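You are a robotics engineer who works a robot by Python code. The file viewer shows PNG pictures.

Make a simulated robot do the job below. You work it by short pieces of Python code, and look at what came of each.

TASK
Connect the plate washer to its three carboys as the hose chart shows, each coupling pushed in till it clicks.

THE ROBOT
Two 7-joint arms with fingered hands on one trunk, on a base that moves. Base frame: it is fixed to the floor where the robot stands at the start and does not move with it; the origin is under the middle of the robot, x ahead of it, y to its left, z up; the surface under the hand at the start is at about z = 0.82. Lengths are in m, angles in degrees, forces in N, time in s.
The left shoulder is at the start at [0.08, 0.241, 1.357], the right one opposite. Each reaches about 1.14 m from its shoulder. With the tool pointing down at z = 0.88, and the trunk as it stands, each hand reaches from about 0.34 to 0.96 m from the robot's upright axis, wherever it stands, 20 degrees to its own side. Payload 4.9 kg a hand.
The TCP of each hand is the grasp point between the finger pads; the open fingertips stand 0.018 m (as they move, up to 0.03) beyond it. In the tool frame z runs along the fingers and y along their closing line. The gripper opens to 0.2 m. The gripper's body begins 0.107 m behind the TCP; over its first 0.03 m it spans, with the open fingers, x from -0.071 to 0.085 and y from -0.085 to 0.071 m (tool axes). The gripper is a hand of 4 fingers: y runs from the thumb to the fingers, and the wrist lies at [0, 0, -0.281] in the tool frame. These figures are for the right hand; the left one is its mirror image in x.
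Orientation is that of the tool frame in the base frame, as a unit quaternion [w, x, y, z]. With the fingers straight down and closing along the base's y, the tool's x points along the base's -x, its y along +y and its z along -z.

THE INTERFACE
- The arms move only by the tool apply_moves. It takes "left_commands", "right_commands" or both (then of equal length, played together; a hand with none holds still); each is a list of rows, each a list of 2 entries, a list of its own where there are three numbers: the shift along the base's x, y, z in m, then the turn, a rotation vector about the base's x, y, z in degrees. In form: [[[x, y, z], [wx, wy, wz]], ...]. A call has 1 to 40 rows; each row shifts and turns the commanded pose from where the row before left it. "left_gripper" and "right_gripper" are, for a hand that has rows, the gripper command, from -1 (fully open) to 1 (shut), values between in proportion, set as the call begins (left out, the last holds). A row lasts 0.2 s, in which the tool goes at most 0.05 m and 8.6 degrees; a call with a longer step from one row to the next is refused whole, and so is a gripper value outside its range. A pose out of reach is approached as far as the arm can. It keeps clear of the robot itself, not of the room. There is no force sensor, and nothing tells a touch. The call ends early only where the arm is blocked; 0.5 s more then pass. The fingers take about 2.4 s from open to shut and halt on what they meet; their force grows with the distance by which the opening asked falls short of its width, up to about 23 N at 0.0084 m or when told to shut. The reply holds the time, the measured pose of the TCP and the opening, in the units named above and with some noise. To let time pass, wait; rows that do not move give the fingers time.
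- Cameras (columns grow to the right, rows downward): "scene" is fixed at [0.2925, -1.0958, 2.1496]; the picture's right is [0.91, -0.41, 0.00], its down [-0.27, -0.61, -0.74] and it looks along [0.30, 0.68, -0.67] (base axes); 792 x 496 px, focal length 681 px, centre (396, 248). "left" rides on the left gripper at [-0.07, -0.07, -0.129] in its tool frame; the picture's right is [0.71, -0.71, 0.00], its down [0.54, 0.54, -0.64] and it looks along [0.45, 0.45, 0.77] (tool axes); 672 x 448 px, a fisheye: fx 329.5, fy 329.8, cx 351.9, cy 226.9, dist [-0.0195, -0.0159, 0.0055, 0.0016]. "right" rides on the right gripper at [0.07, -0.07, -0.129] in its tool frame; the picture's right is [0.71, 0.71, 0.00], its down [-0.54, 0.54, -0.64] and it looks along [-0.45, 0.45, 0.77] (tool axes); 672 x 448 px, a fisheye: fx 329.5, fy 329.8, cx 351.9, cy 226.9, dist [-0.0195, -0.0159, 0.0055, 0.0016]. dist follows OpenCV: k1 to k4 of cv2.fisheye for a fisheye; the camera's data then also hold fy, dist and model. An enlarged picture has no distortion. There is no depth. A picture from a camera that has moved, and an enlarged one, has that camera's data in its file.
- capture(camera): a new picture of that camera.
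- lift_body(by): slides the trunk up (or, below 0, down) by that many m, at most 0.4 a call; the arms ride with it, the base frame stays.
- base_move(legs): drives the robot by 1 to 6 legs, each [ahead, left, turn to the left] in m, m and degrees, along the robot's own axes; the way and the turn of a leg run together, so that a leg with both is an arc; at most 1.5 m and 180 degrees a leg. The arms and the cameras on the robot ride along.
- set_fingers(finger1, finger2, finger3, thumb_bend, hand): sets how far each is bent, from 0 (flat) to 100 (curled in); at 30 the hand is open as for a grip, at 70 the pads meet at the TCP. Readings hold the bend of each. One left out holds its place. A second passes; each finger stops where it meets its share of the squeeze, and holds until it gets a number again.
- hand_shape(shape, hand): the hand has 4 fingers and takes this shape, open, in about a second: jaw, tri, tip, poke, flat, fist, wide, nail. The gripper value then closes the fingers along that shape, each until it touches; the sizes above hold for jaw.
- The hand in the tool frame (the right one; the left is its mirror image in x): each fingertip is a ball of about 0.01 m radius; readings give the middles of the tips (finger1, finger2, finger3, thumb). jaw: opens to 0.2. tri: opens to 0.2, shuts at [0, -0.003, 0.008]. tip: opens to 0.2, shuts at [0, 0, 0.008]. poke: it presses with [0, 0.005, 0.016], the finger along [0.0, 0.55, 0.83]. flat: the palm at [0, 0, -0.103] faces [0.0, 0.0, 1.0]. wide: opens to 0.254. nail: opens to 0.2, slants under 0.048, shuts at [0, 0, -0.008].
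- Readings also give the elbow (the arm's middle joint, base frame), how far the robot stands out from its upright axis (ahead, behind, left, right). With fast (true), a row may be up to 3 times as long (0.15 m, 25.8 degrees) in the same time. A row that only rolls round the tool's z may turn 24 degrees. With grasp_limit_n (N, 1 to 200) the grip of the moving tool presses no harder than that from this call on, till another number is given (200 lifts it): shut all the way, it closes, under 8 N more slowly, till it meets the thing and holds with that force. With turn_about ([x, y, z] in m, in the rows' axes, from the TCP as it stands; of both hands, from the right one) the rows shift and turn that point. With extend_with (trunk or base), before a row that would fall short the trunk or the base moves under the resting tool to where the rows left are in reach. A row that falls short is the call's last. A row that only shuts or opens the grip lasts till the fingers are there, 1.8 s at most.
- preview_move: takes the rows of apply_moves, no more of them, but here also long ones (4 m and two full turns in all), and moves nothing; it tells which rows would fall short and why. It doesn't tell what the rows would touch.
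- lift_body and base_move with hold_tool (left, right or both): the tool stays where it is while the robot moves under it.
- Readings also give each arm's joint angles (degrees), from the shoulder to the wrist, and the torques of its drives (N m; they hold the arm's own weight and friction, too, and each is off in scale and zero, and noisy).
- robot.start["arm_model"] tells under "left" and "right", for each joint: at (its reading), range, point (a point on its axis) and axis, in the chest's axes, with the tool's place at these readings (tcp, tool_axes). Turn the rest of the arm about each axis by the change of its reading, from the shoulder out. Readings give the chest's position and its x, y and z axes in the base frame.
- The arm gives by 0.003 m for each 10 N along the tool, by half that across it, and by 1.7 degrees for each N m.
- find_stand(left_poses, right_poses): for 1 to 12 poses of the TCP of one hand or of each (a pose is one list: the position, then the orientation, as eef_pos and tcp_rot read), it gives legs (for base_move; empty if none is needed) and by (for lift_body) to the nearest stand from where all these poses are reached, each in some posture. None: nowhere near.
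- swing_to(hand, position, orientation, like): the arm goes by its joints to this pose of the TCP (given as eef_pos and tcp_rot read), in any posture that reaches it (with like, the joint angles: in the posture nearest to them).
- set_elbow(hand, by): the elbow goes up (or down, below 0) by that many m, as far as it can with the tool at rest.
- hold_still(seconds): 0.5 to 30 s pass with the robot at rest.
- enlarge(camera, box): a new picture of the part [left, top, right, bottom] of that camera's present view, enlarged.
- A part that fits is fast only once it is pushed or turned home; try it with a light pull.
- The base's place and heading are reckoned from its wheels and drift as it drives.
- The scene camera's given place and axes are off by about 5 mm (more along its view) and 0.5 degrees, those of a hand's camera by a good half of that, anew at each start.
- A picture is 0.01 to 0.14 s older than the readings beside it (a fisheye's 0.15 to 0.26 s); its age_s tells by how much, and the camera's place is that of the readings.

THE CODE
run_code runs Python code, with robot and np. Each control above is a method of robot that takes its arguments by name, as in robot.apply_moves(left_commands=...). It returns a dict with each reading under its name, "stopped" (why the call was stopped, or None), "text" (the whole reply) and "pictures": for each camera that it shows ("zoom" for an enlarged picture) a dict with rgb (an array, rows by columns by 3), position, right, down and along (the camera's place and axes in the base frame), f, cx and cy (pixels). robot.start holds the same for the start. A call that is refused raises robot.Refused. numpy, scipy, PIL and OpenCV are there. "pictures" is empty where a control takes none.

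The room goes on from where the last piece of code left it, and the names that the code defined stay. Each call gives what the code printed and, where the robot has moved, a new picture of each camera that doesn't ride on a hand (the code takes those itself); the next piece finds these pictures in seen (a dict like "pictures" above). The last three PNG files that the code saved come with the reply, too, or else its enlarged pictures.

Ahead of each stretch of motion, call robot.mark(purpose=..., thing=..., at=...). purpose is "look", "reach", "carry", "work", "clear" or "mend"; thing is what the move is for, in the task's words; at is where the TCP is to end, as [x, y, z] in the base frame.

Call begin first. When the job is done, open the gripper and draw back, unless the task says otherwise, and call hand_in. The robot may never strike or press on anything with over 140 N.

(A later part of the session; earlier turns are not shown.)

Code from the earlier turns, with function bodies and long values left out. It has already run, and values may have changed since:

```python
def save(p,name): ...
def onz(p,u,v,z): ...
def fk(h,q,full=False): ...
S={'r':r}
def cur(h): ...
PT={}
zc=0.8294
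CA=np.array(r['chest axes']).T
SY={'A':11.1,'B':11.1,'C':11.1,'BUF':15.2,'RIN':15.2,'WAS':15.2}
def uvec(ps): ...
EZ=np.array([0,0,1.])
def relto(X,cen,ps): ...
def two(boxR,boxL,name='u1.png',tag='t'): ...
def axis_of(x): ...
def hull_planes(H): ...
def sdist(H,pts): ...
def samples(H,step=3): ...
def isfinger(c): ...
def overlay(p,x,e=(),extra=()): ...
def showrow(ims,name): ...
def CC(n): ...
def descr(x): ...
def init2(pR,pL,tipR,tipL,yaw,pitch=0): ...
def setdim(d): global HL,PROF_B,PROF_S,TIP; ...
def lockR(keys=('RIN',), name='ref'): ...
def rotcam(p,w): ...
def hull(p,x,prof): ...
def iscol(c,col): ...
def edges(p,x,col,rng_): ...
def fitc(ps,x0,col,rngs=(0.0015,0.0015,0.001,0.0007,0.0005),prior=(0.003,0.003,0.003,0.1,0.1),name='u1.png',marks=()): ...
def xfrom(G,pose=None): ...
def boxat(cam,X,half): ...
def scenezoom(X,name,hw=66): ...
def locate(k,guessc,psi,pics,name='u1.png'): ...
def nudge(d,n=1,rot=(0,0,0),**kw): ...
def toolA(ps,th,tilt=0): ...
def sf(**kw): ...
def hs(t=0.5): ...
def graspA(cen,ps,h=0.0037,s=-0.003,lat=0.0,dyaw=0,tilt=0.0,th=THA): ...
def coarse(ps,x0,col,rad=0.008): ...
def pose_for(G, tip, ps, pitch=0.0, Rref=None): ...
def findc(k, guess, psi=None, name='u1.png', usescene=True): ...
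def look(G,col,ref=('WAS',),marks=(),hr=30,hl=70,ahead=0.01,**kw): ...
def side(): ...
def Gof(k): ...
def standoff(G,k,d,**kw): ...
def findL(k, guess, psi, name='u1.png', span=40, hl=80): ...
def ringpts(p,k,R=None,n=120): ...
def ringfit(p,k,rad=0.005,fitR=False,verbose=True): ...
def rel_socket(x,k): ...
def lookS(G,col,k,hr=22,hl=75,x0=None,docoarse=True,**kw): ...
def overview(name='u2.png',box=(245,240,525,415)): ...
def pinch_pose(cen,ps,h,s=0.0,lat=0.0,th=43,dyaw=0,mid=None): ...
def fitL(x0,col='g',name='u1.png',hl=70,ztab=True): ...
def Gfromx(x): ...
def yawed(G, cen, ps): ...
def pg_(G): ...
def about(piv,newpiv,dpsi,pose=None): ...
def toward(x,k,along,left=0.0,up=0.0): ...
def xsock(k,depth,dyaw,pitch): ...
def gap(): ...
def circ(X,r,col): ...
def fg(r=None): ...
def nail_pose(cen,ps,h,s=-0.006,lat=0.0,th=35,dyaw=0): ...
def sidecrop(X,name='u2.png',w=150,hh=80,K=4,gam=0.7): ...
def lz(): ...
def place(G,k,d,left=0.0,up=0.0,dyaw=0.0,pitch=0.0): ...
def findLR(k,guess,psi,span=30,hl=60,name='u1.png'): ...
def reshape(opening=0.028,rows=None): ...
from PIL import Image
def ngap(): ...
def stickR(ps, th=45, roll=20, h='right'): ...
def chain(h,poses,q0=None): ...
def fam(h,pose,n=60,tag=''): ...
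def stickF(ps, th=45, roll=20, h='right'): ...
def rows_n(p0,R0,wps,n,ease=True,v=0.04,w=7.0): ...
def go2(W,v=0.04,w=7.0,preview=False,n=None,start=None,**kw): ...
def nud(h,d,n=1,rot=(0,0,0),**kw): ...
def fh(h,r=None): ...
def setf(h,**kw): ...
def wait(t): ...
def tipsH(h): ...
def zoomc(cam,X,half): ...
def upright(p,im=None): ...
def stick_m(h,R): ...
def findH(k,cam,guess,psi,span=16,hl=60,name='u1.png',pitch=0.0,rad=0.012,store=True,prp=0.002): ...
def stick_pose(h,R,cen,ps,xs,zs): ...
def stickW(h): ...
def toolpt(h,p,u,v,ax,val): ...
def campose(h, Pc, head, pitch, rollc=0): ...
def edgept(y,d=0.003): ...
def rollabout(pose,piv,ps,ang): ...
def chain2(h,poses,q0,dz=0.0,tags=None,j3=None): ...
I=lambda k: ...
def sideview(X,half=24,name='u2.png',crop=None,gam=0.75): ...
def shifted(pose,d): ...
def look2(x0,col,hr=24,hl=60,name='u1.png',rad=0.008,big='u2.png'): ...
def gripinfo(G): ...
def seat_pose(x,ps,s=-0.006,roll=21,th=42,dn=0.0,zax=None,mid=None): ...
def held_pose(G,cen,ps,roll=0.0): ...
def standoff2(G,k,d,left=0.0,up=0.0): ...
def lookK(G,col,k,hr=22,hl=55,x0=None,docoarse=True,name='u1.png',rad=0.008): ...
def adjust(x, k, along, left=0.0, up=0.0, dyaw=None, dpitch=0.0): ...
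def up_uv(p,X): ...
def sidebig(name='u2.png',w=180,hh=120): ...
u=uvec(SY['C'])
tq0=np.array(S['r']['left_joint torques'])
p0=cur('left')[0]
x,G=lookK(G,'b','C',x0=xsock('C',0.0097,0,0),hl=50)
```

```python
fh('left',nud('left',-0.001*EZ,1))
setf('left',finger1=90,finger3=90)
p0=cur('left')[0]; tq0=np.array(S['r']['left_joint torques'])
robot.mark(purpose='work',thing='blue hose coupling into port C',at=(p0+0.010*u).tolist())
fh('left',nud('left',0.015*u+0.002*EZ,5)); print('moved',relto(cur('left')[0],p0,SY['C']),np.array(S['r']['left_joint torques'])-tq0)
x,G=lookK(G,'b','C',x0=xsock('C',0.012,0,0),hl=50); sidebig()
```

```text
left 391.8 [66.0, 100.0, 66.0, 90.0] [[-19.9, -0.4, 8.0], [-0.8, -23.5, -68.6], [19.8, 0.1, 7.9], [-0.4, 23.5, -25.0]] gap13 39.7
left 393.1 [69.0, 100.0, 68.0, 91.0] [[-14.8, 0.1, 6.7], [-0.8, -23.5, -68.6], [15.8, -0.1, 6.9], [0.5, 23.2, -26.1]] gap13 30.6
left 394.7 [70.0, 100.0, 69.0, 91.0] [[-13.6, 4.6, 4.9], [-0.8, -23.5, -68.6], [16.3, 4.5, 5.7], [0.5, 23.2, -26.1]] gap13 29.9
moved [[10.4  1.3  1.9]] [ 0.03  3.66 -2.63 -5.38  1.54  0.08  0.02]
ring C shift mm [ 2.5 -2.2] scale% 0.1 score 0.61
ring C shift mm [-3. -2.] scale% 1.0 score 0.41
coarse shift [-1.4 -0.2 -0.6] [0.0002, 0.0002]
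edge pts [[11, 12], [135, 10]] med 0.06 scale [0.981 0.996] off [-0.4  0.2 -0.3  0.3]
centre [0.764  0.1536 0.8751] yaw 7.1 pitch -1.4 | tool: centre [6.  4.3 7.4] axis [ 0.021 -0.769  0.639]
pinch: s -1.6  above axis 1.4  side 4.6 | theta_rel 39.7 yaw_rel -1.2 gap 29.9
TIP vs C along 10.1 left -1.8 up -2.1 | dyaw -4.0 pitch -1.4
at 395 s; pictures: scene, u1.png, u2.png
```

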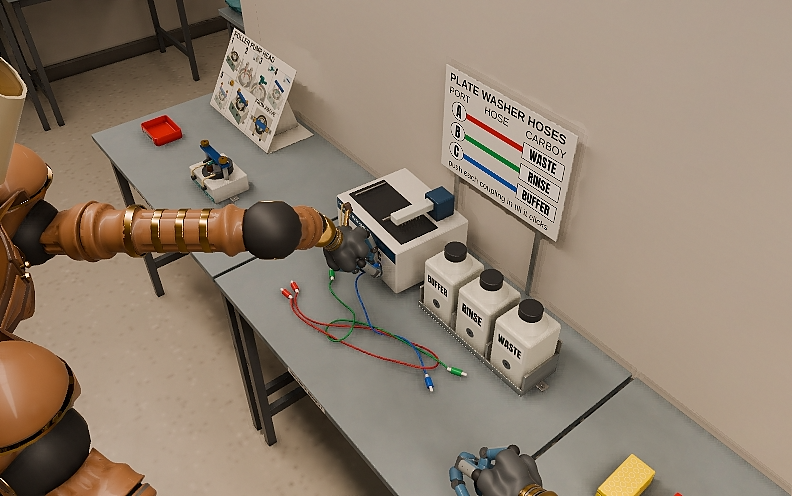

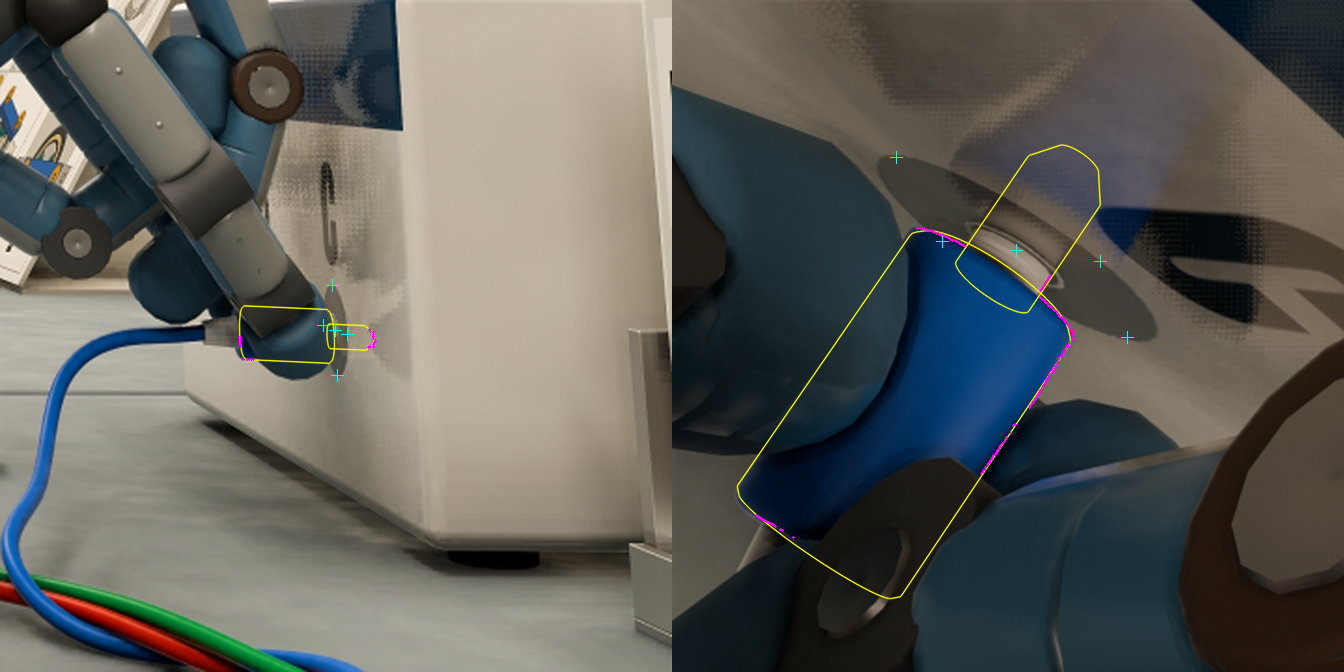

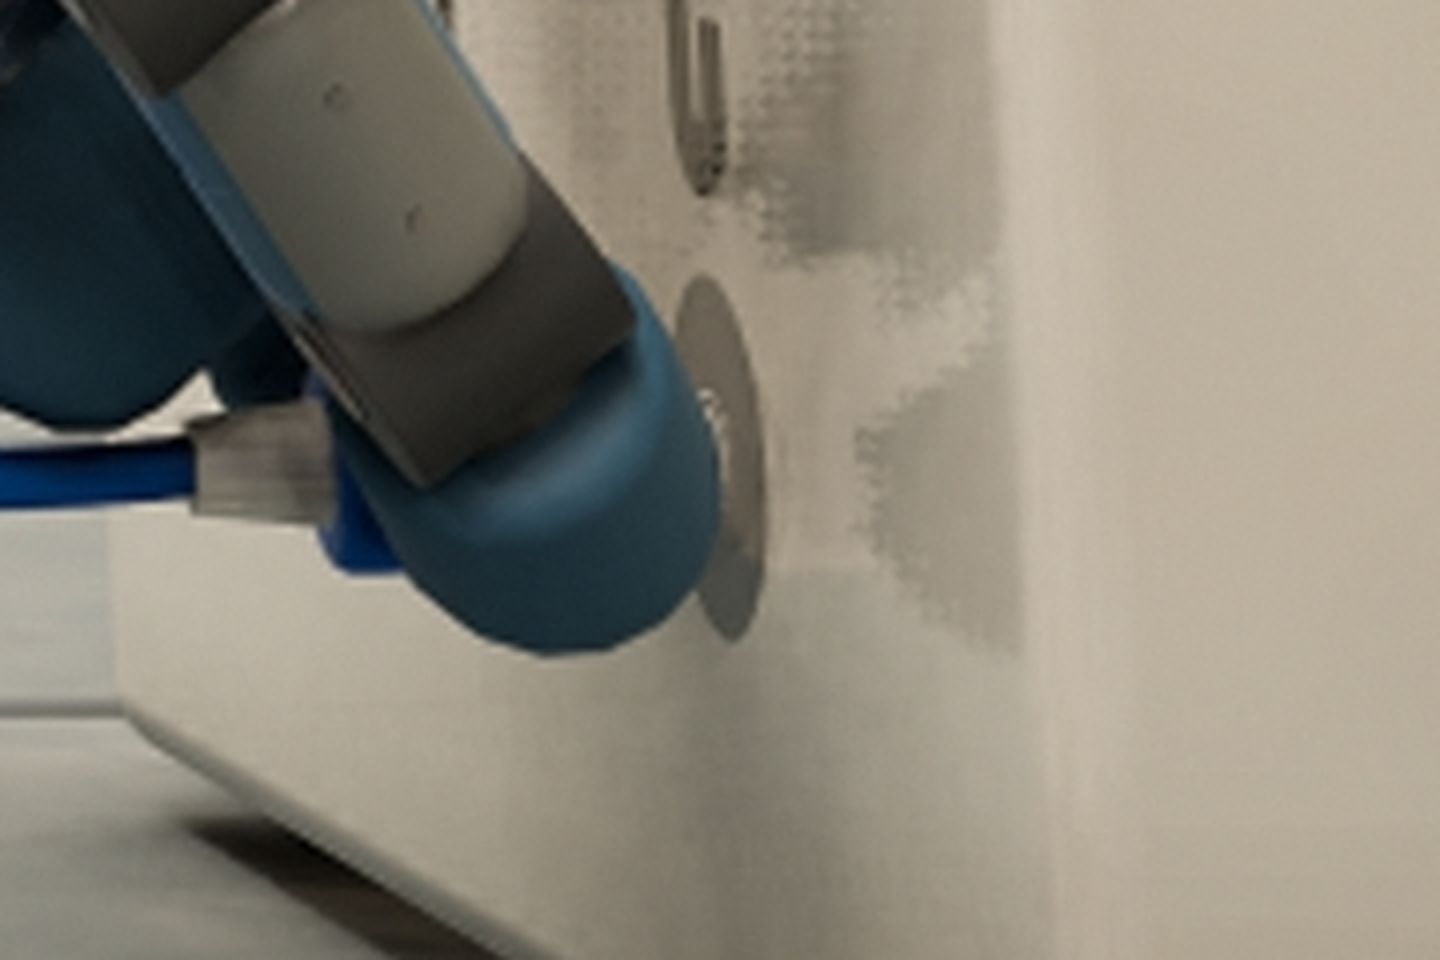

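```python
robot.mark(purpose='reach',thing='blue hose coupling (tips behind its shoulder)',at=(cur('left')[0]-0.022*u).tolist())
fh('left',nud('left',-0.007*u-0.001*EZ,2))
setf('left',finger1=66.5,finger3=66.5)
p0=cur('left')[0]
fh('left',nud('left',-0.0195*u-0.001*EZ,4)); print('moved',relto(cur('left')[0],p0,SY['C']))
x,G=lookK(G,'b','C',x0=xsock('C',0.010,0,0),hl=50); sidebig()
```

```text
left 395.7 [69.0, 100.0, 69.0, 91.0] [[-13.7, 0.5, 6.2], [-0.8, -23.5, -68.6], [16.3, 2.2, 6.5], [0.6, 24.0, -26.2]] gap13 30.0
left 397.0 [66.0, 100.0, 66.0, 90.0] [[-19.6, -0.4, 7.6], [-0.8, -23.5, -68.6], [19.7, -0.6, 8.1], [-0.5, 24.5, -24.9]] gap13 39.3
left 398.1 [66.0, 100.0, 66.0, 90.0] [[-19.6, -0.4, 7.6], [0.0, -23.2, -70.5], [19.7, -0.6, 8.1], [0.1, 23.3, -25.3]] gap13 39.3
moved [[-18.6   0.1   0.3]]
ring C shift mm [ 2.5 -2.3] scale% 0.3 score 0.72
ring C shift mm [-5.3  0.3] scale% -0.9 score 0.55
coarse shift [1.8 0.6 0.2] [0.0004, 0.0004]
edge pts [[55, 2], [345, 5]] med 0.02 scale [1.002 1.   ] off [ 0.1 -0.   0.1 -0.1]
centre [0.7635 0.1538 0.8764] yaw 10.5 pitch 0.5 | tool: centre [  2.8 -13.7  18.9] axis [-0.038 -0.785  0.618]
pinch: s -17.1  above axis 0.5  side 3.4 | theta_rel 38.2 yaw_rel 2.2 gap 39.3
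TIP vs C along 9.8 left -0.0 up 0.0 | dyaw -0.6 pitch 0.5
at 398 s; pictures: scene, u1.png, u2.png
```

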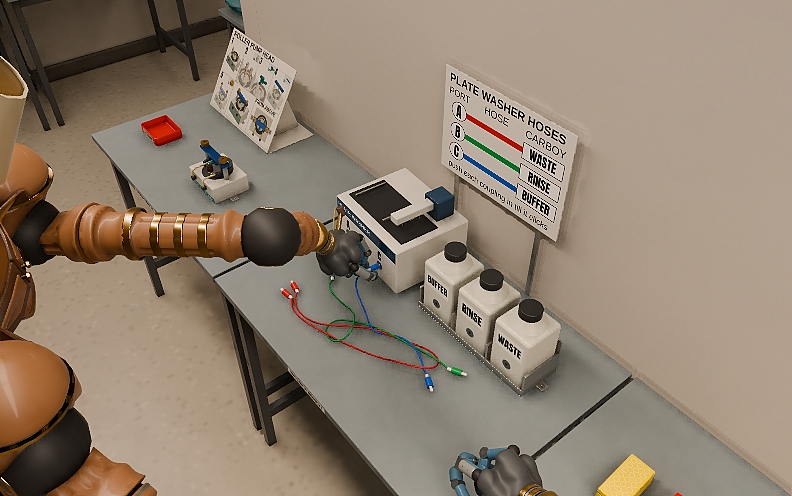

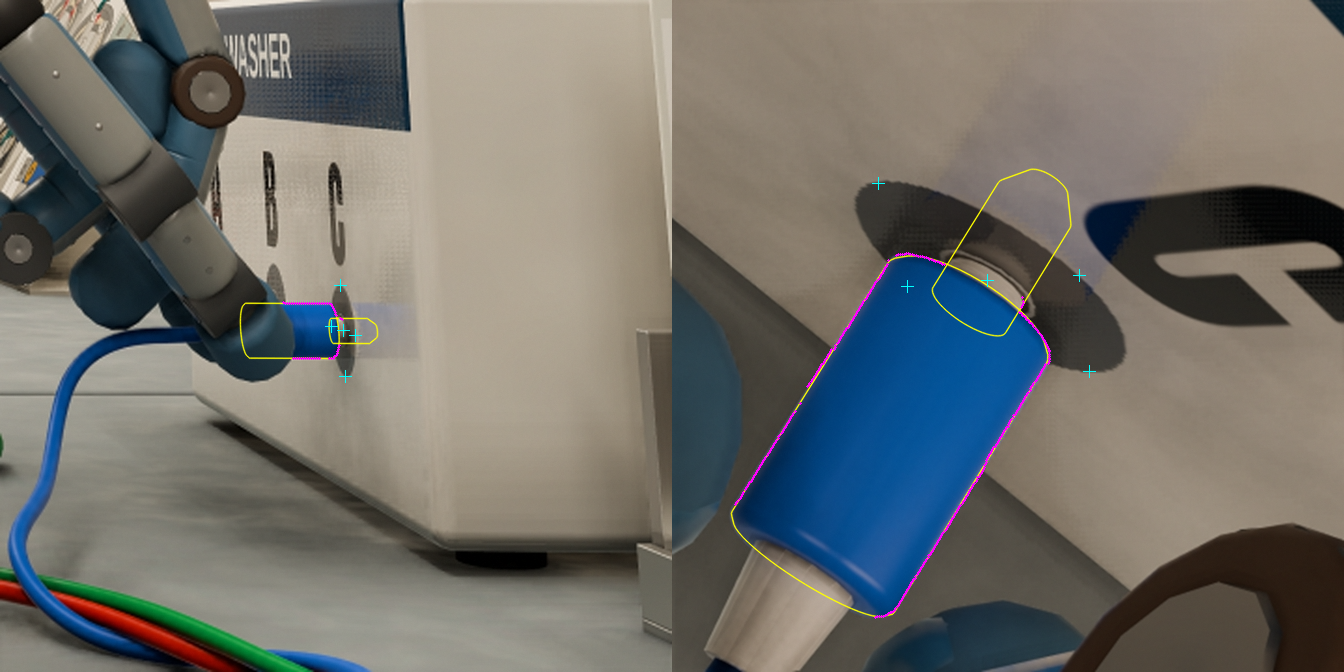

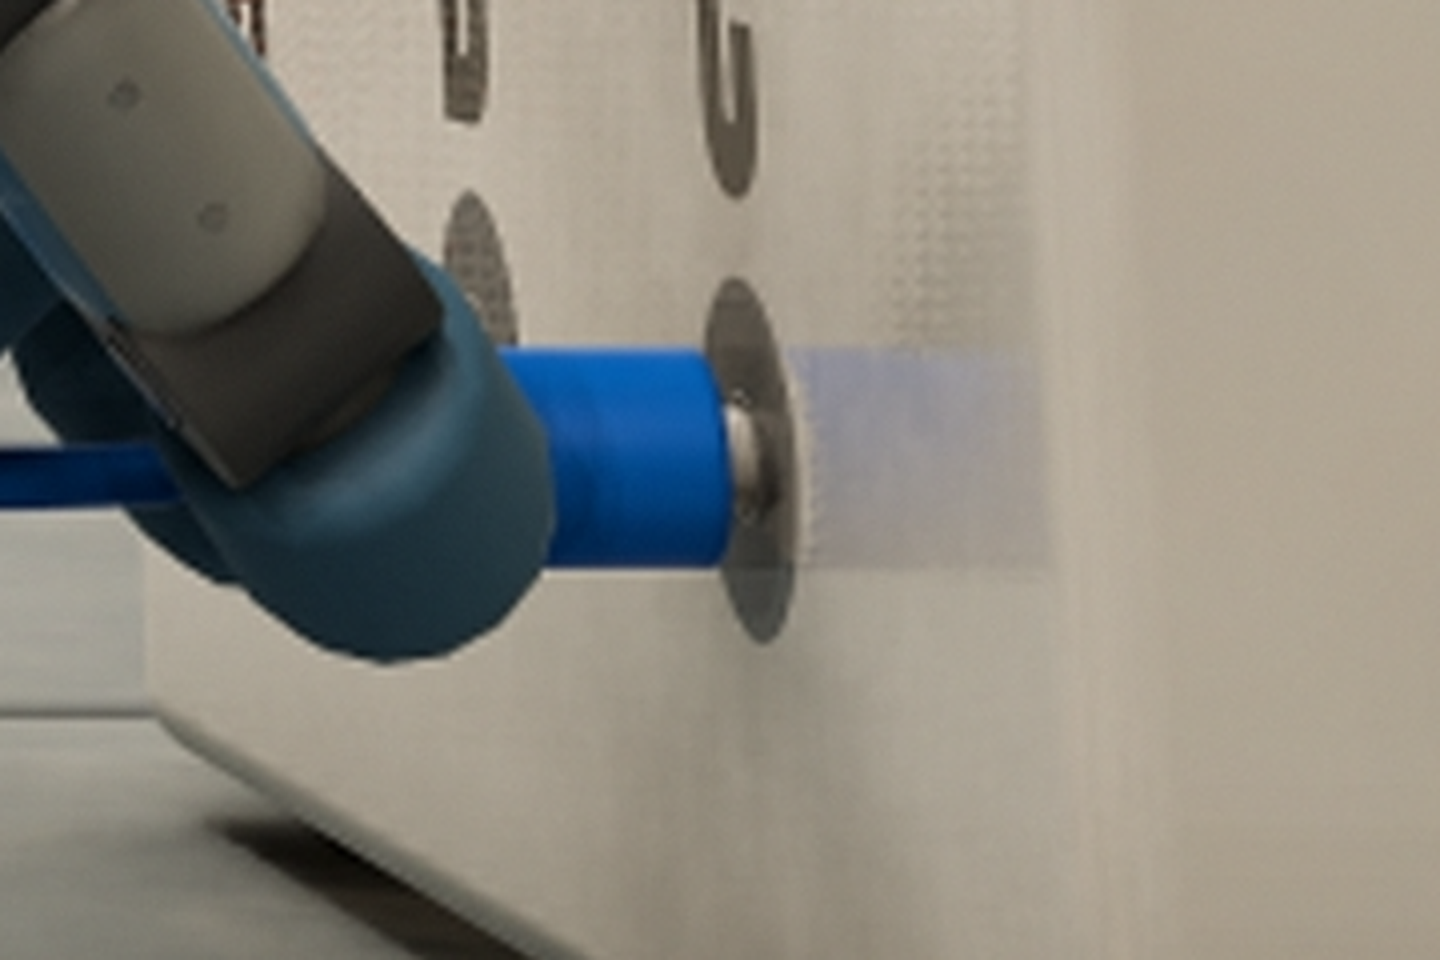

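```python
def jacF(dtq,h='left'):
    q=np.array(S['r'][h+'_joint angles']); pos,Rt,pts,axs=fk(h,q,True); J=np.array([np.cross(a,pos-p) for a,p in zip(axs,pts)])
    F=np.linalg.lstsq(J[:6],np.array(dtq)[:6],rcond=None)[0]; return CA@F
fh('left',nud('left',-0.003*u-0.0012*EZ,2))
setf('left',finger1=90,finger3=90)
p0=cur('left')[0]; tq0=np.array(S['r']['left_joint torques'])
robot.mark(purpose='work',thing='blue hose coupling into port C',at=(p0+0.008*u).tolist())
fh('left',nud('left',0.015*u+0.0015*EZ,5)); print('moved',relto(cur('left')[0],p0,SY['C']),'F',relto(jacF(np.array(S['r']['left_joint torques'])-tq0)/1000,0*EZ,SY['C']))
x,G=lookK(G,'b','C',x0=xsock('C',0.012,0,0),hl=50); sidebig()
```

```text
left 398.9 [66.0, 100.0, 66.0, 90.0] [[-19.6, -0.4, 7.6], [0.4, -22.7, -69.1], [19.7, -0.6, 8.1], [0.1, 24.1, -26.0]] gap13 39.3
left 399.8 [71.0, 100.0, 72.0, 91.0] [[-10.3, -0.2, 2.9], [0.4, -22.7, -69.1], [9.9, 0.7, 1.7], [0.1, 24.1, -26.0]] gap13 20.3
left 401.3 [71.0, 100.0, 72.0, 91.0] [[-9.8, 5.3, 3.2], [0.4, -22.7, -69.1], [9.8, 5.4, 1.9], [0.1, 24.1, -26.0]] gap13 19.6
moved [[ 9.3 -2.1  0.8]] F [[17.4 -0.2 -1.3]]
ring C shift mm [ 2.5 -0.6] scale% 1.5 score 0.66
ring C shift mm [-3.7 -4.5] scale% -0.1 score 0.42
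coarse shift [ 3.4  0.5 -0.4] [0.0005, 0.0005]
edge pts [[82, 0], [323, 0]] med 0.01 scale [0.995 1.008] off [-0.  -0.  -0.   0.1]
centre [0.7682 0.1545 0.8762] yaw 9.6 pitch 1.5 | tool: centre [  2.7 -12.8  18.5] axis [-0.019 -0.803  0.596]
pinch: s -24.0  above axis 2.0  side 3.2 | theta_rel 36.6 yaw_rel 1.1 gap 19.6
TIP vs C along 14.5 left -0.6 up 0.3 | dyaw -1.5 pitch 1.5
at 401 s; pictures: scene, u1.png, u2.png
```

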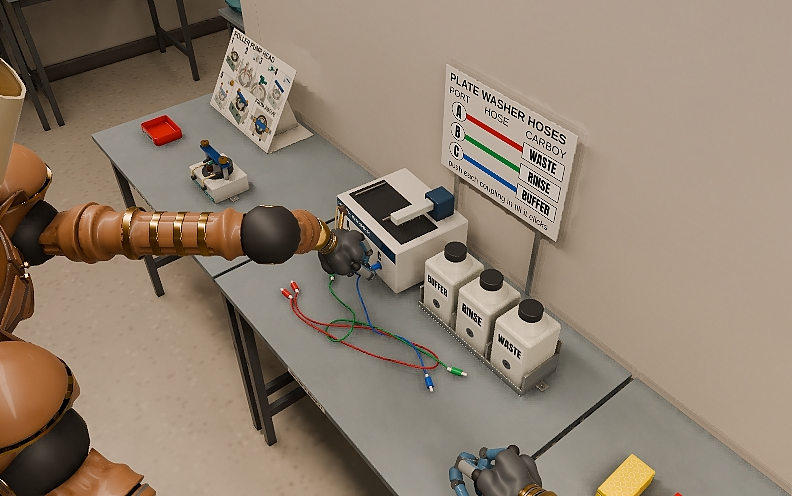

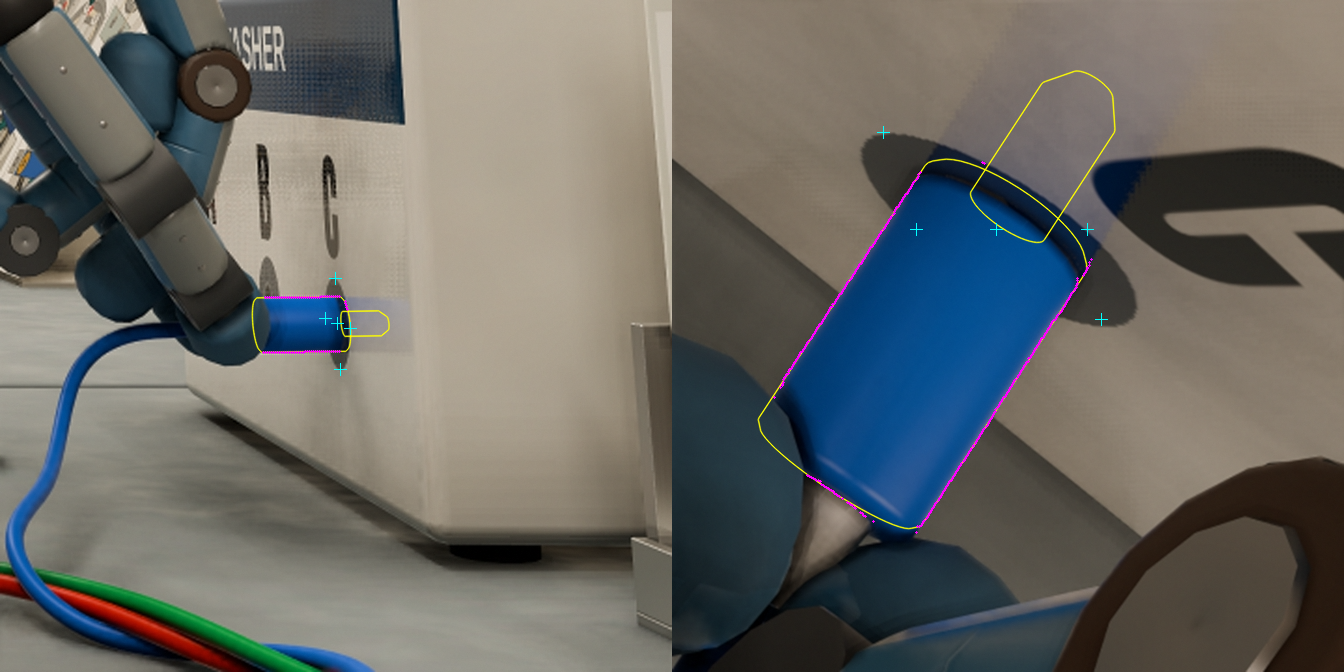

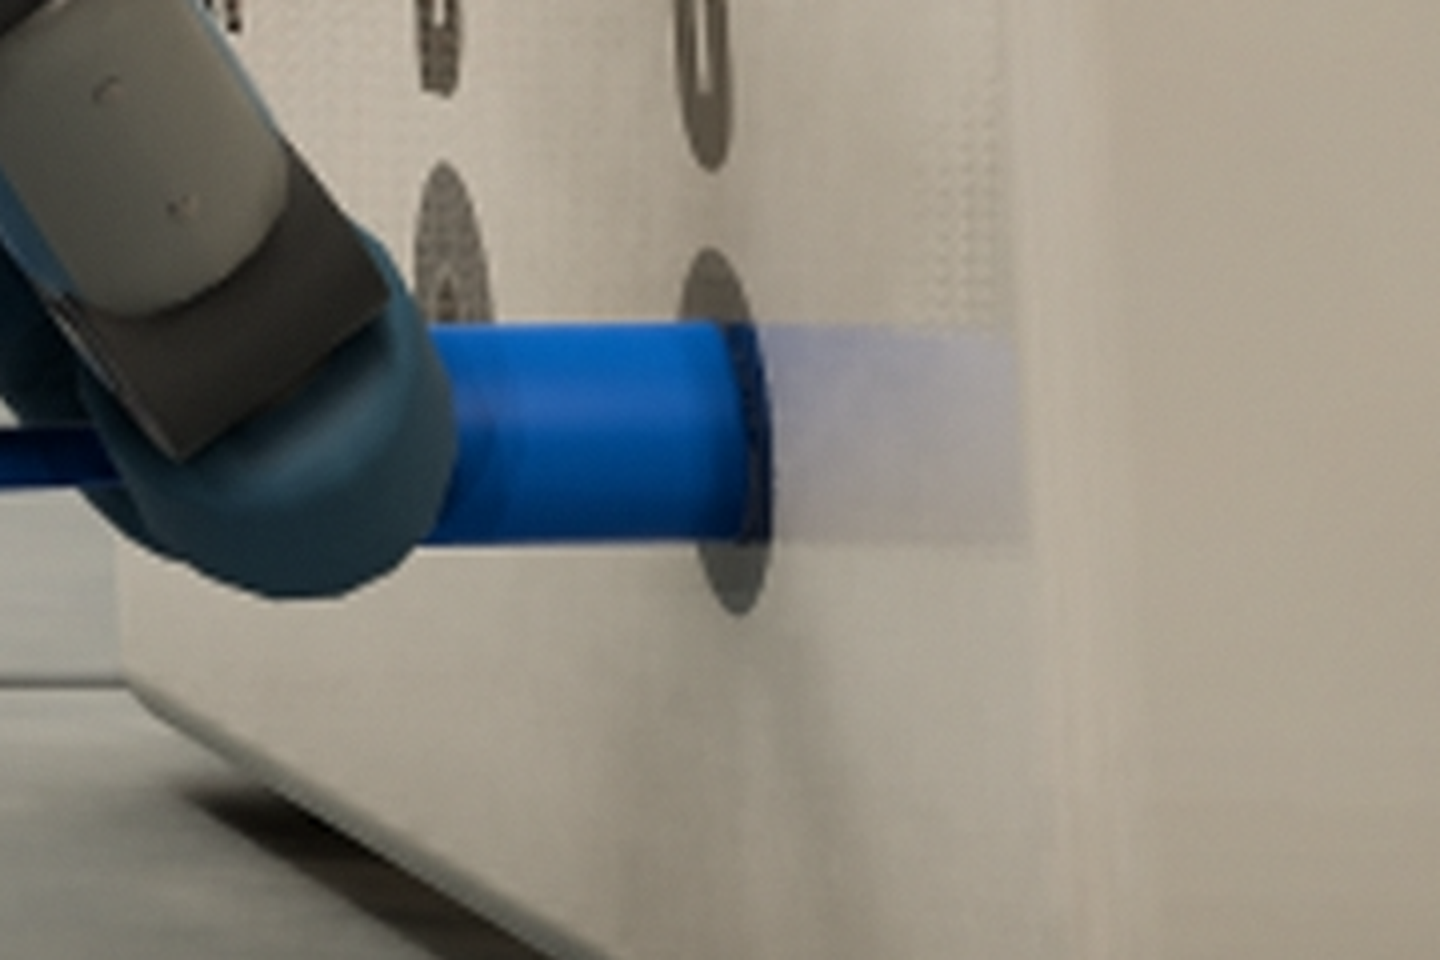

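```python
overview()
```

```text
at 401 s; pictures: u2.png
```

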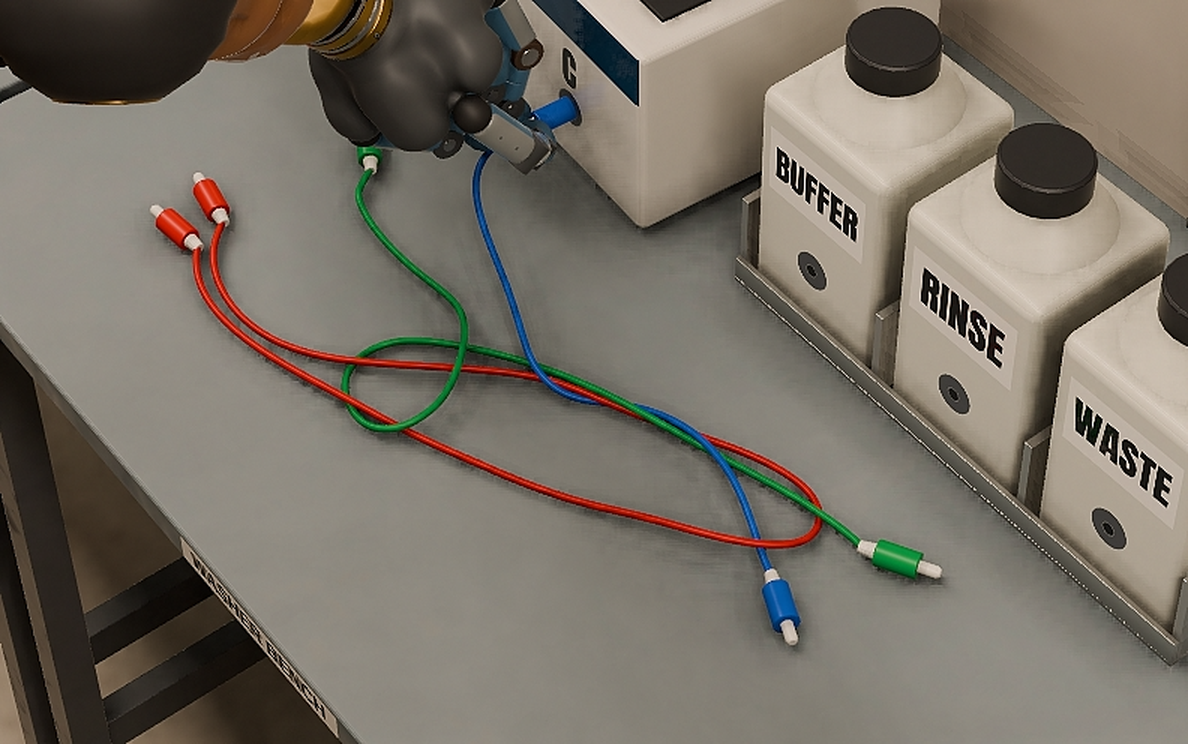

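```python
pA=sideview(PT['C']-0.01*uvec(11.1),name='u1.png',crop=(300,200))
tqA=np.array(S['r']['left_joint torques']); pA_=cur('left')[0]
robot.mark(purpose='work',thing='blue coupling in port C',at=(cur('left')[0]+0.004*uvec(11.1)).tolist())
nud('left',0.004*uvec(11.1)+0.0004*EZ,2)
pB=sideview(PT['C']-0.01*uvec(11.1),name='u2.png',crop=(300,200))
print(cur('left')[0]-pA_, jacF(np.array(S['r']['left_joint torques'])-np.array(tq0)), jacF(np.array(S['r']['left_joint torques'])-tqA)); fh('left')
```

```text
[ 0.0013  0.0012 -0.0001] [23.0449  5.9348 -3.7338] [ 5.8922  2.7926 -2.4659]
left 402.2 [72.0, 100.0, 72.0, 91.0] [[-10.2, 6.8, 1.8], [0.4, -22.7, -69.1], [11.3, 6.0, 2.1], [0.1, 24.1, -26.0]] gap13 21.5
at 402 s; pictures: scene, u1.png, u2.png
```

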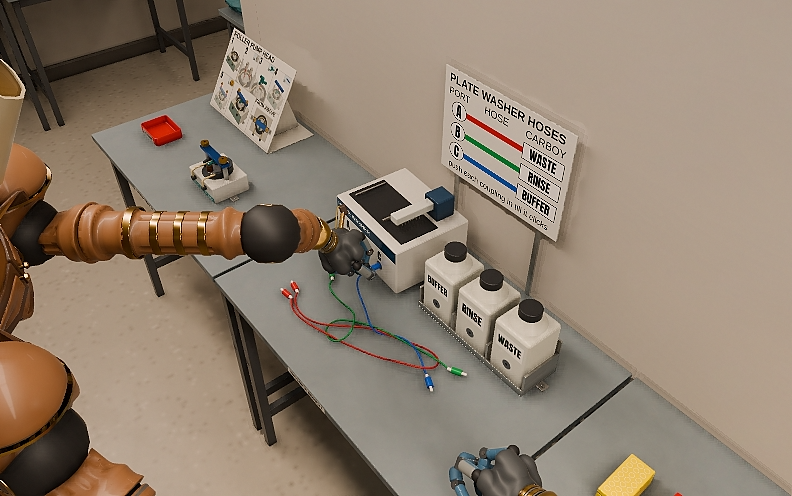

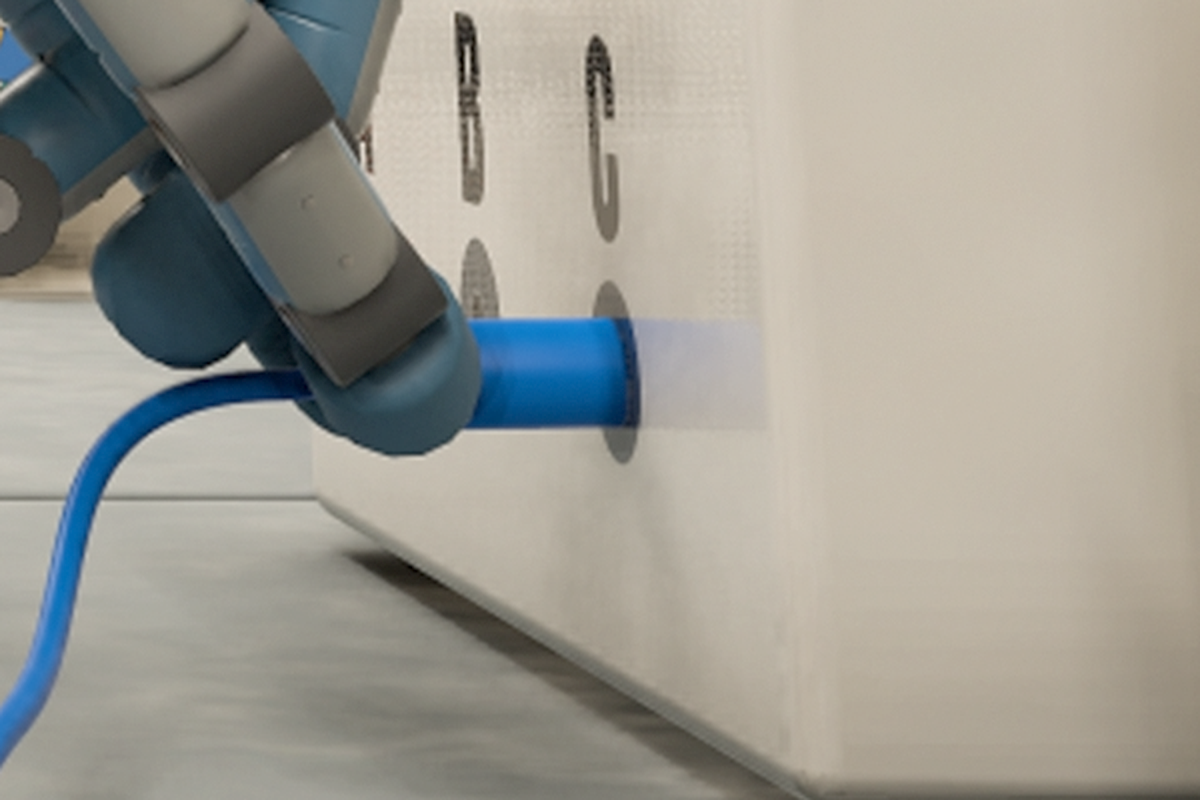

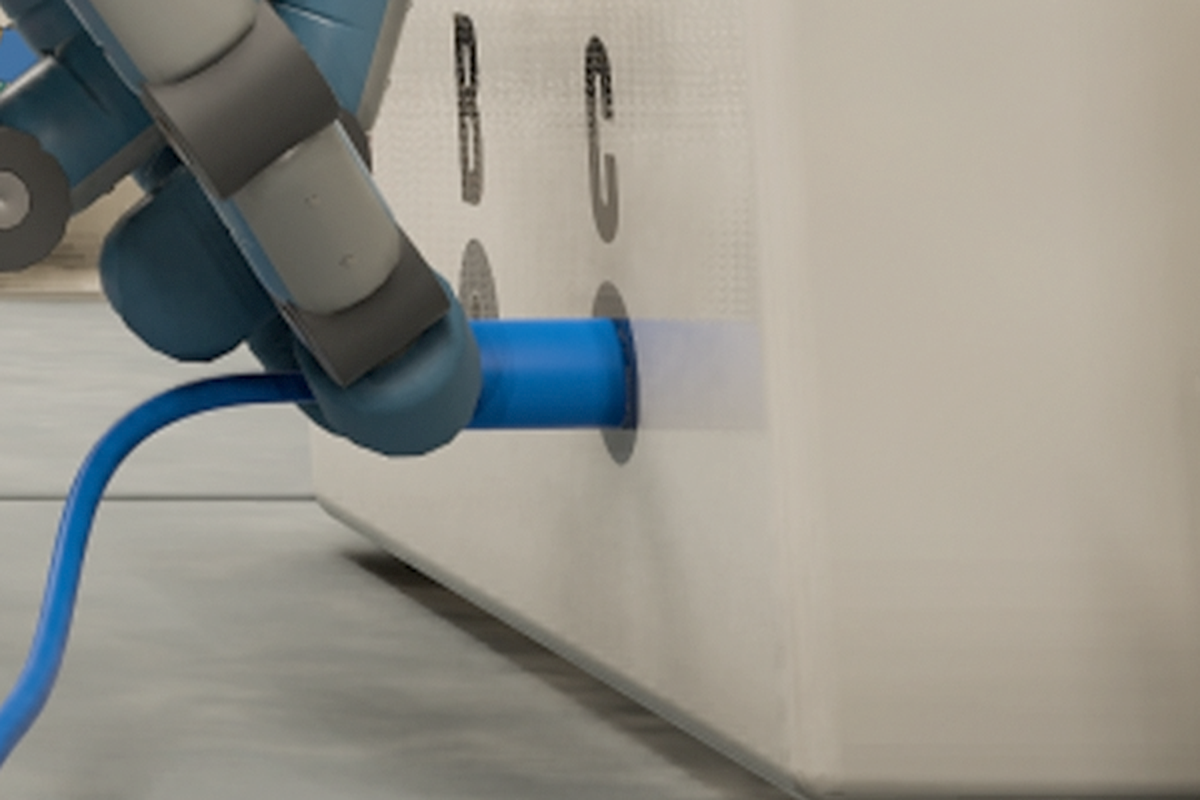

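```python
robot.mark(purpose='work',thing='blue coupling in port C',at=(cur('left')[0]-0.013*uvec(11.1)).tolist())
nud('left',-0.018*uvec(11.1)-0.0019*EZ,5)
pB=sideview(PT['C']-0.01*uvec(11.1),name='u2.png',crop=(300,200))
print(cur('left')[0]-pA_, jacF(np.array(S['r']['left_joint torques'])-np.array(tq0))); fh('left')
```

```text
[-0.0065 -0.0006 -0.0017] [-1.599  -0.571  -1.0274]
left 403.6 [71.0, 100.0, 72.0, 91.0] [[-9.9, -1.0, 3.5], [0.4, -22.7, -69.1], [10.3, -1.0, 2.3], [0.1, 24.1, -26.0]] gap13 20.2
at 404 s; pictures: scene, u2.png
```

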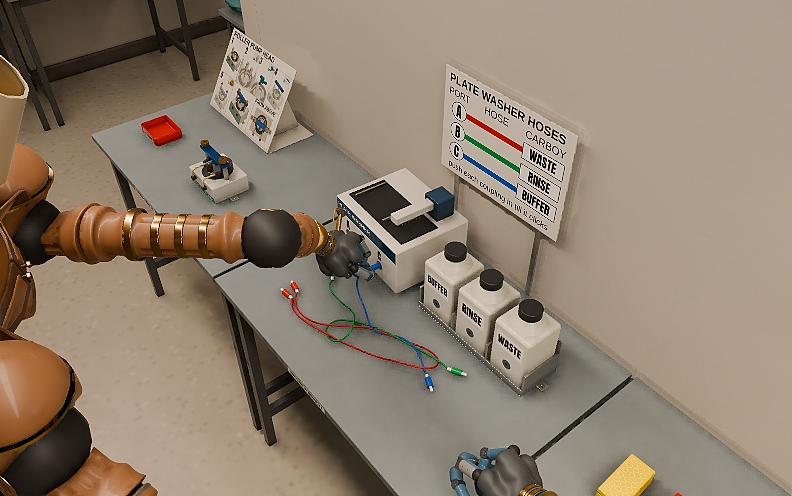

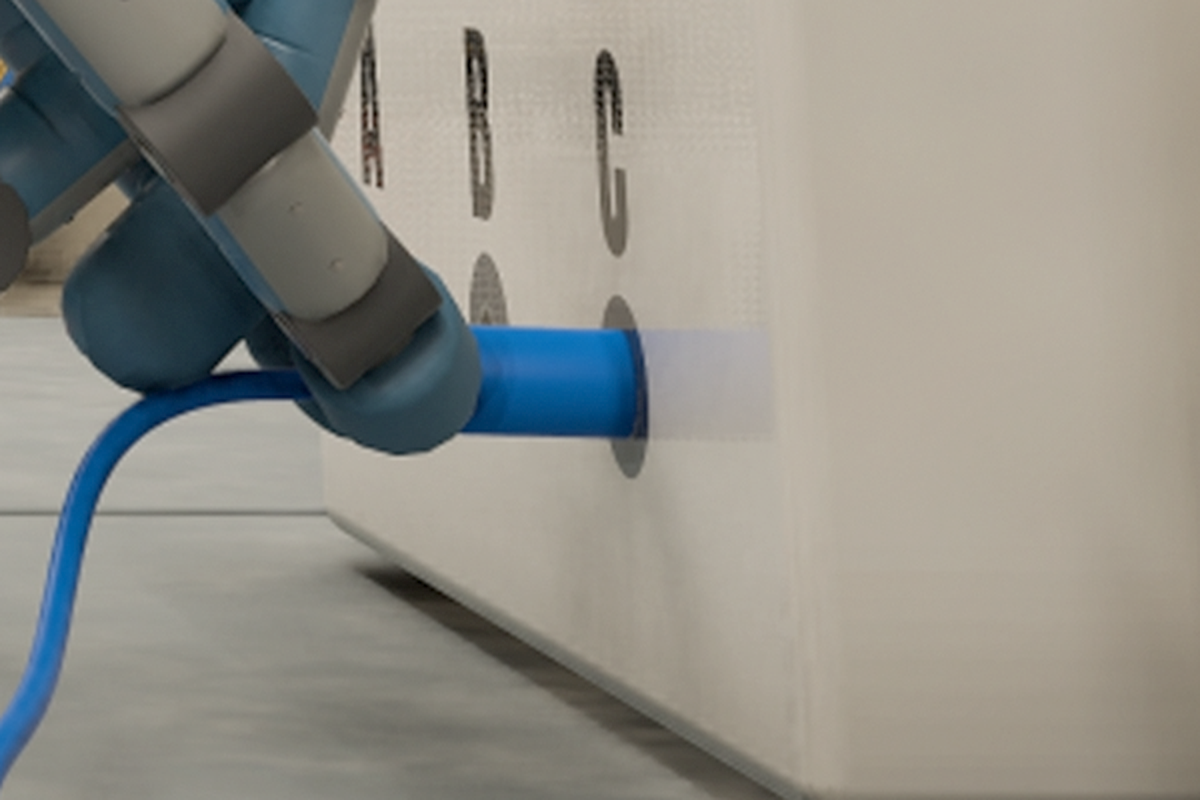

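```python
nud('left',-0.004*uvec(11.1)-0.0008*EZ,2)
pB=sideview(PT['C']-0.01*uvec(11.1),name='u2.png',crop=(300,200))
print(cur('left')[0]-pA_, jacF(np.array(S['r']['left_joint torques'])-np.array(tq0))); fh('left')
```

```text
[-0.0115 -0.0016 -0.0029] [-1.8988 -1.2096 -1.0692]
left 404.5 [72.0, 100.0, 73.0, 91.0] [[-7.8, -1.8, 2.5], [0.4, -22.7, -69.1], [7.1, 0.2, 0.6], [0.1, 24.1, -26.0]] gap13 15.2
at 404 s; pictures: scene, u2.png
```

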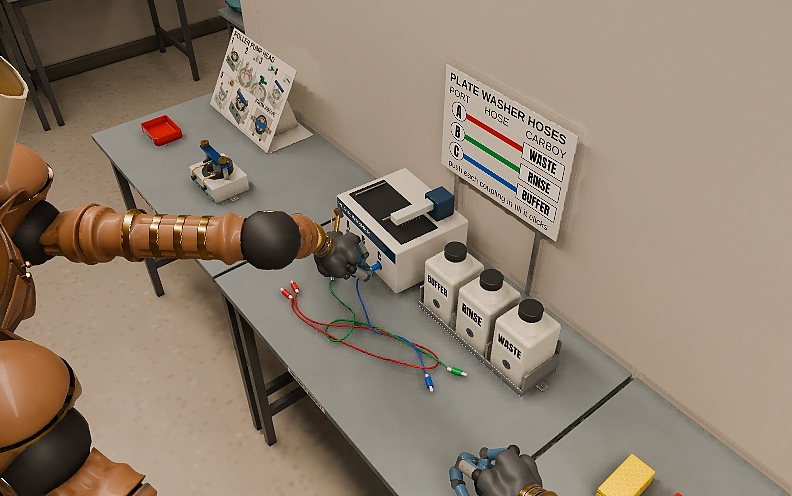

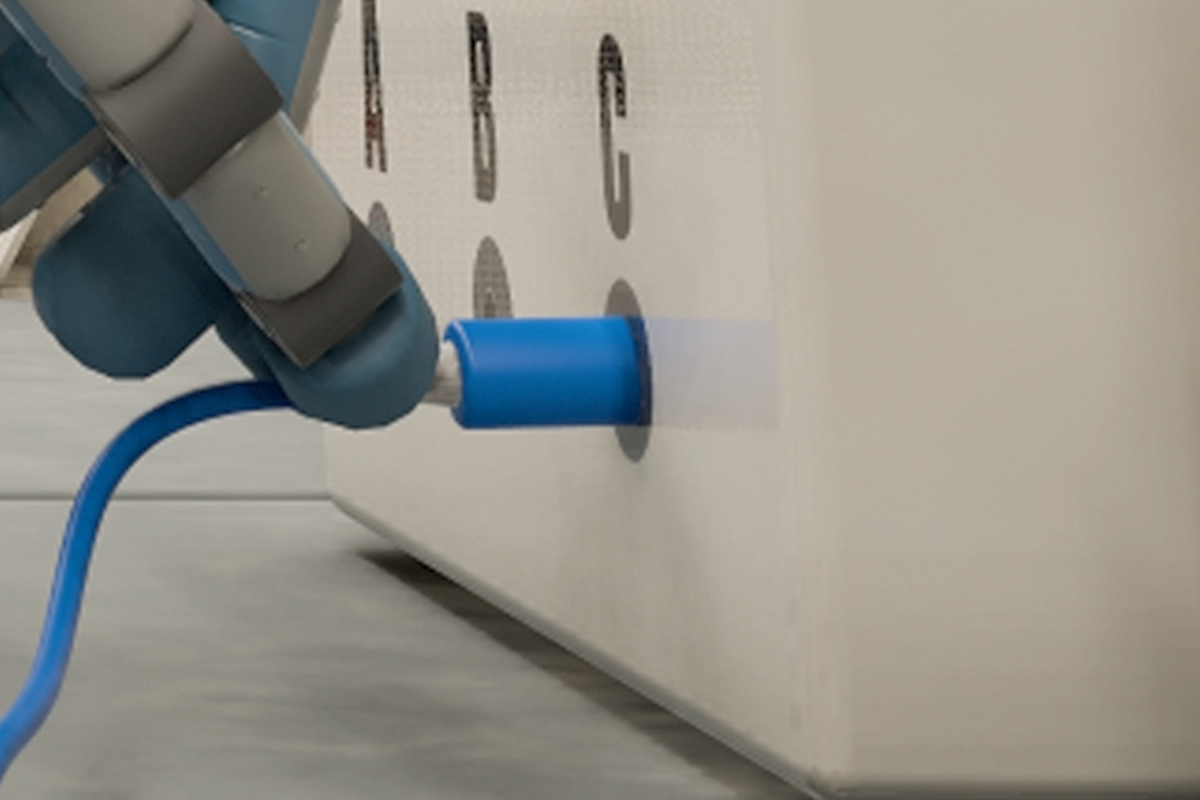

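```python
overview('u1.png',box=(330,310,470,398))
p=CC('ov'); 
def ovpt(u,v,z=zc,W=1188):
    p=CC('ov'); s=p['rgb'].shape[1]/W; return onz(p,u*s,v*s,z)
pS_=scenezoom(np.array([0.72,-0.23,zc]),'sb1',hw=40); save(pS_,'u3.png')
pr=zoomc('right',np.array([0.74,-0.23,zc]),70); Image.fromarray(upright(pr)).save('u2.png')
```

```text
at 404 s; pictures: u1.png, u3.png, u2.png
```

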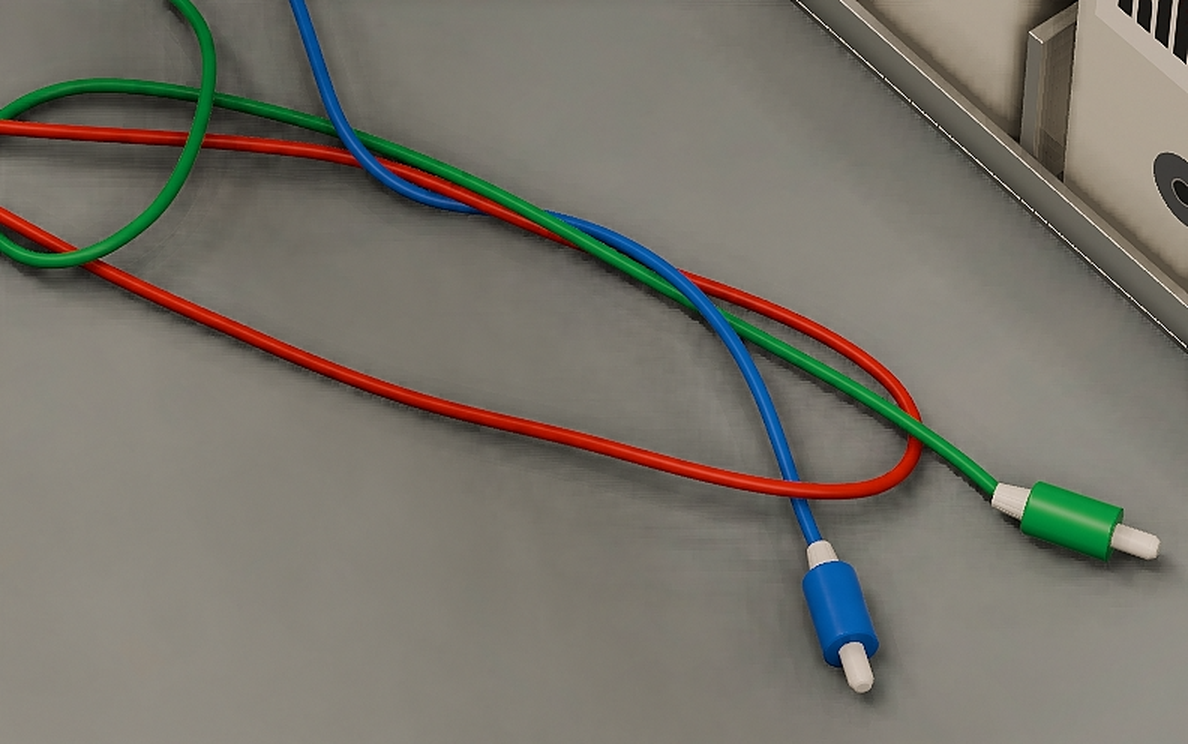

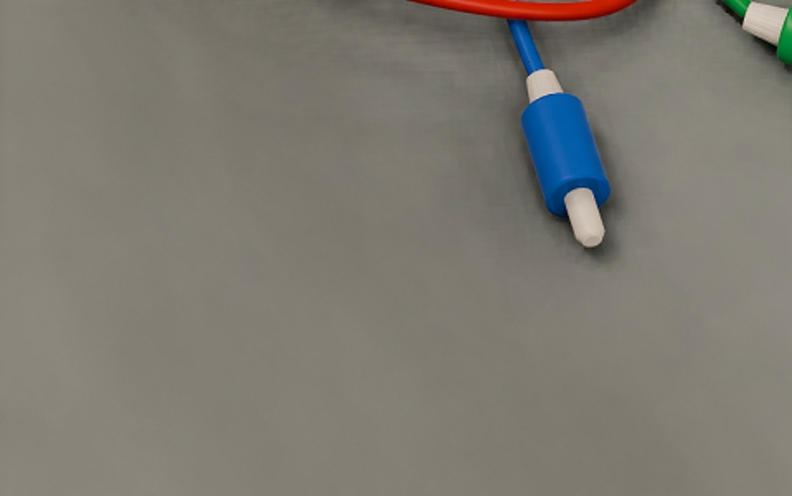

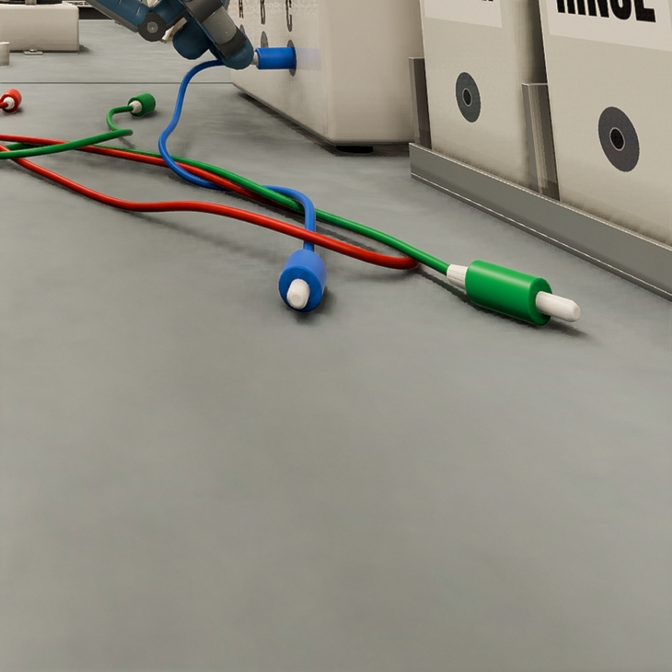

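```python
overview('u1.png')
def plen(pts,z=0.824):
    X=np.array([ovpt(u,v,z) for u,v in pts]); return X,np.linalg.norm(np.diff(X,axis=0),axis=1).sum()
red=[(222,222),(215,260),(230,305),(270,340),(330,357),(450,367),(540,375),(620,402),(710,438),(790,470),(820,510),(805,540),(760,546),(680,528),(600,506),(520,484),(410,432),(330,385),(250,340),(205,295),(197,250)]
grn=[(370,172),(360,200),(385,245),(445,290),(465,330),(452,385),(420,418),(385,430),(350,405),(348,370),(385,345),(450,343),(530,361),(620,398),(700,445),(790,495),(860,545)]
blu=[(495,275),(515,325),(540,372),(585,400),(650,410),(705,440),(740,490),(770,570)]
for n,q in (('red',red),('grn',grn),('blu',blu)):
    X,l=plen(q); print(n,round(l,3),X[:,:2].round(3).tolist())
c=ovpt(780,603); t=ovpt(792,638); print(c,np.degrees(np.arctan2(*(t-c)[1::-1])))
x=findH('b1','right',c,-92,hl=30,name='u2.png')
```

```text
red 0.97 [[0.555, 0.197], [0.541, 0.167], [0.538, 0.126], [0.552, 0.089], [0.581, 0.061], [0.646, 0.025], [0.693, -0.003], [0.73, -0.041], [0.768, -0.088], [0.801, -0.129], [0.804, -0.162], [0.786, -0.179], [0.761, -0.172], [0.724, -0.142], [0.688, -0.109], [0.651, -0.076], [0.606, -0.014], [0.574, 0.04], [0.541, 0.094], [0.527, 0.141], [0.533, 0.18]]
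grn 0.677 [[0.657, 0.203], [0.642, 0.181], [0.644, 0.137], [0.665, 0.086], [0.665, 0.049], [0.642, 0.011], [0.615, -0.006], [0.593, -0.006], [0.58, 0.02], [0.588, 0.047], [0.615, 0.057], [0.652, 0.043], [0.692, 0.01], [0.731, -0.039], [0.76, -0.091], [0.793, -0.146], [0.814, -0.194]]
blu 0.303 [[0.698, 0.085], [0.694, 0.041], [0.694, -0.0], [0.711, -0.032], [0.744, -0.054], [0.764, -0.088], [0.767, -0.131], [0.759, -0.19]]
[ 0.7524 -0.2165  0.8294] -99.5897295607136
edge pts [[104, 42]] med 0.07 scale [1.003] off [ 0. -0.]
b1 right [ 0.7499 -0.2166  0.829 ] [-100.8    0.1]
at 404 s; pictures: u1.png, u2.png
```

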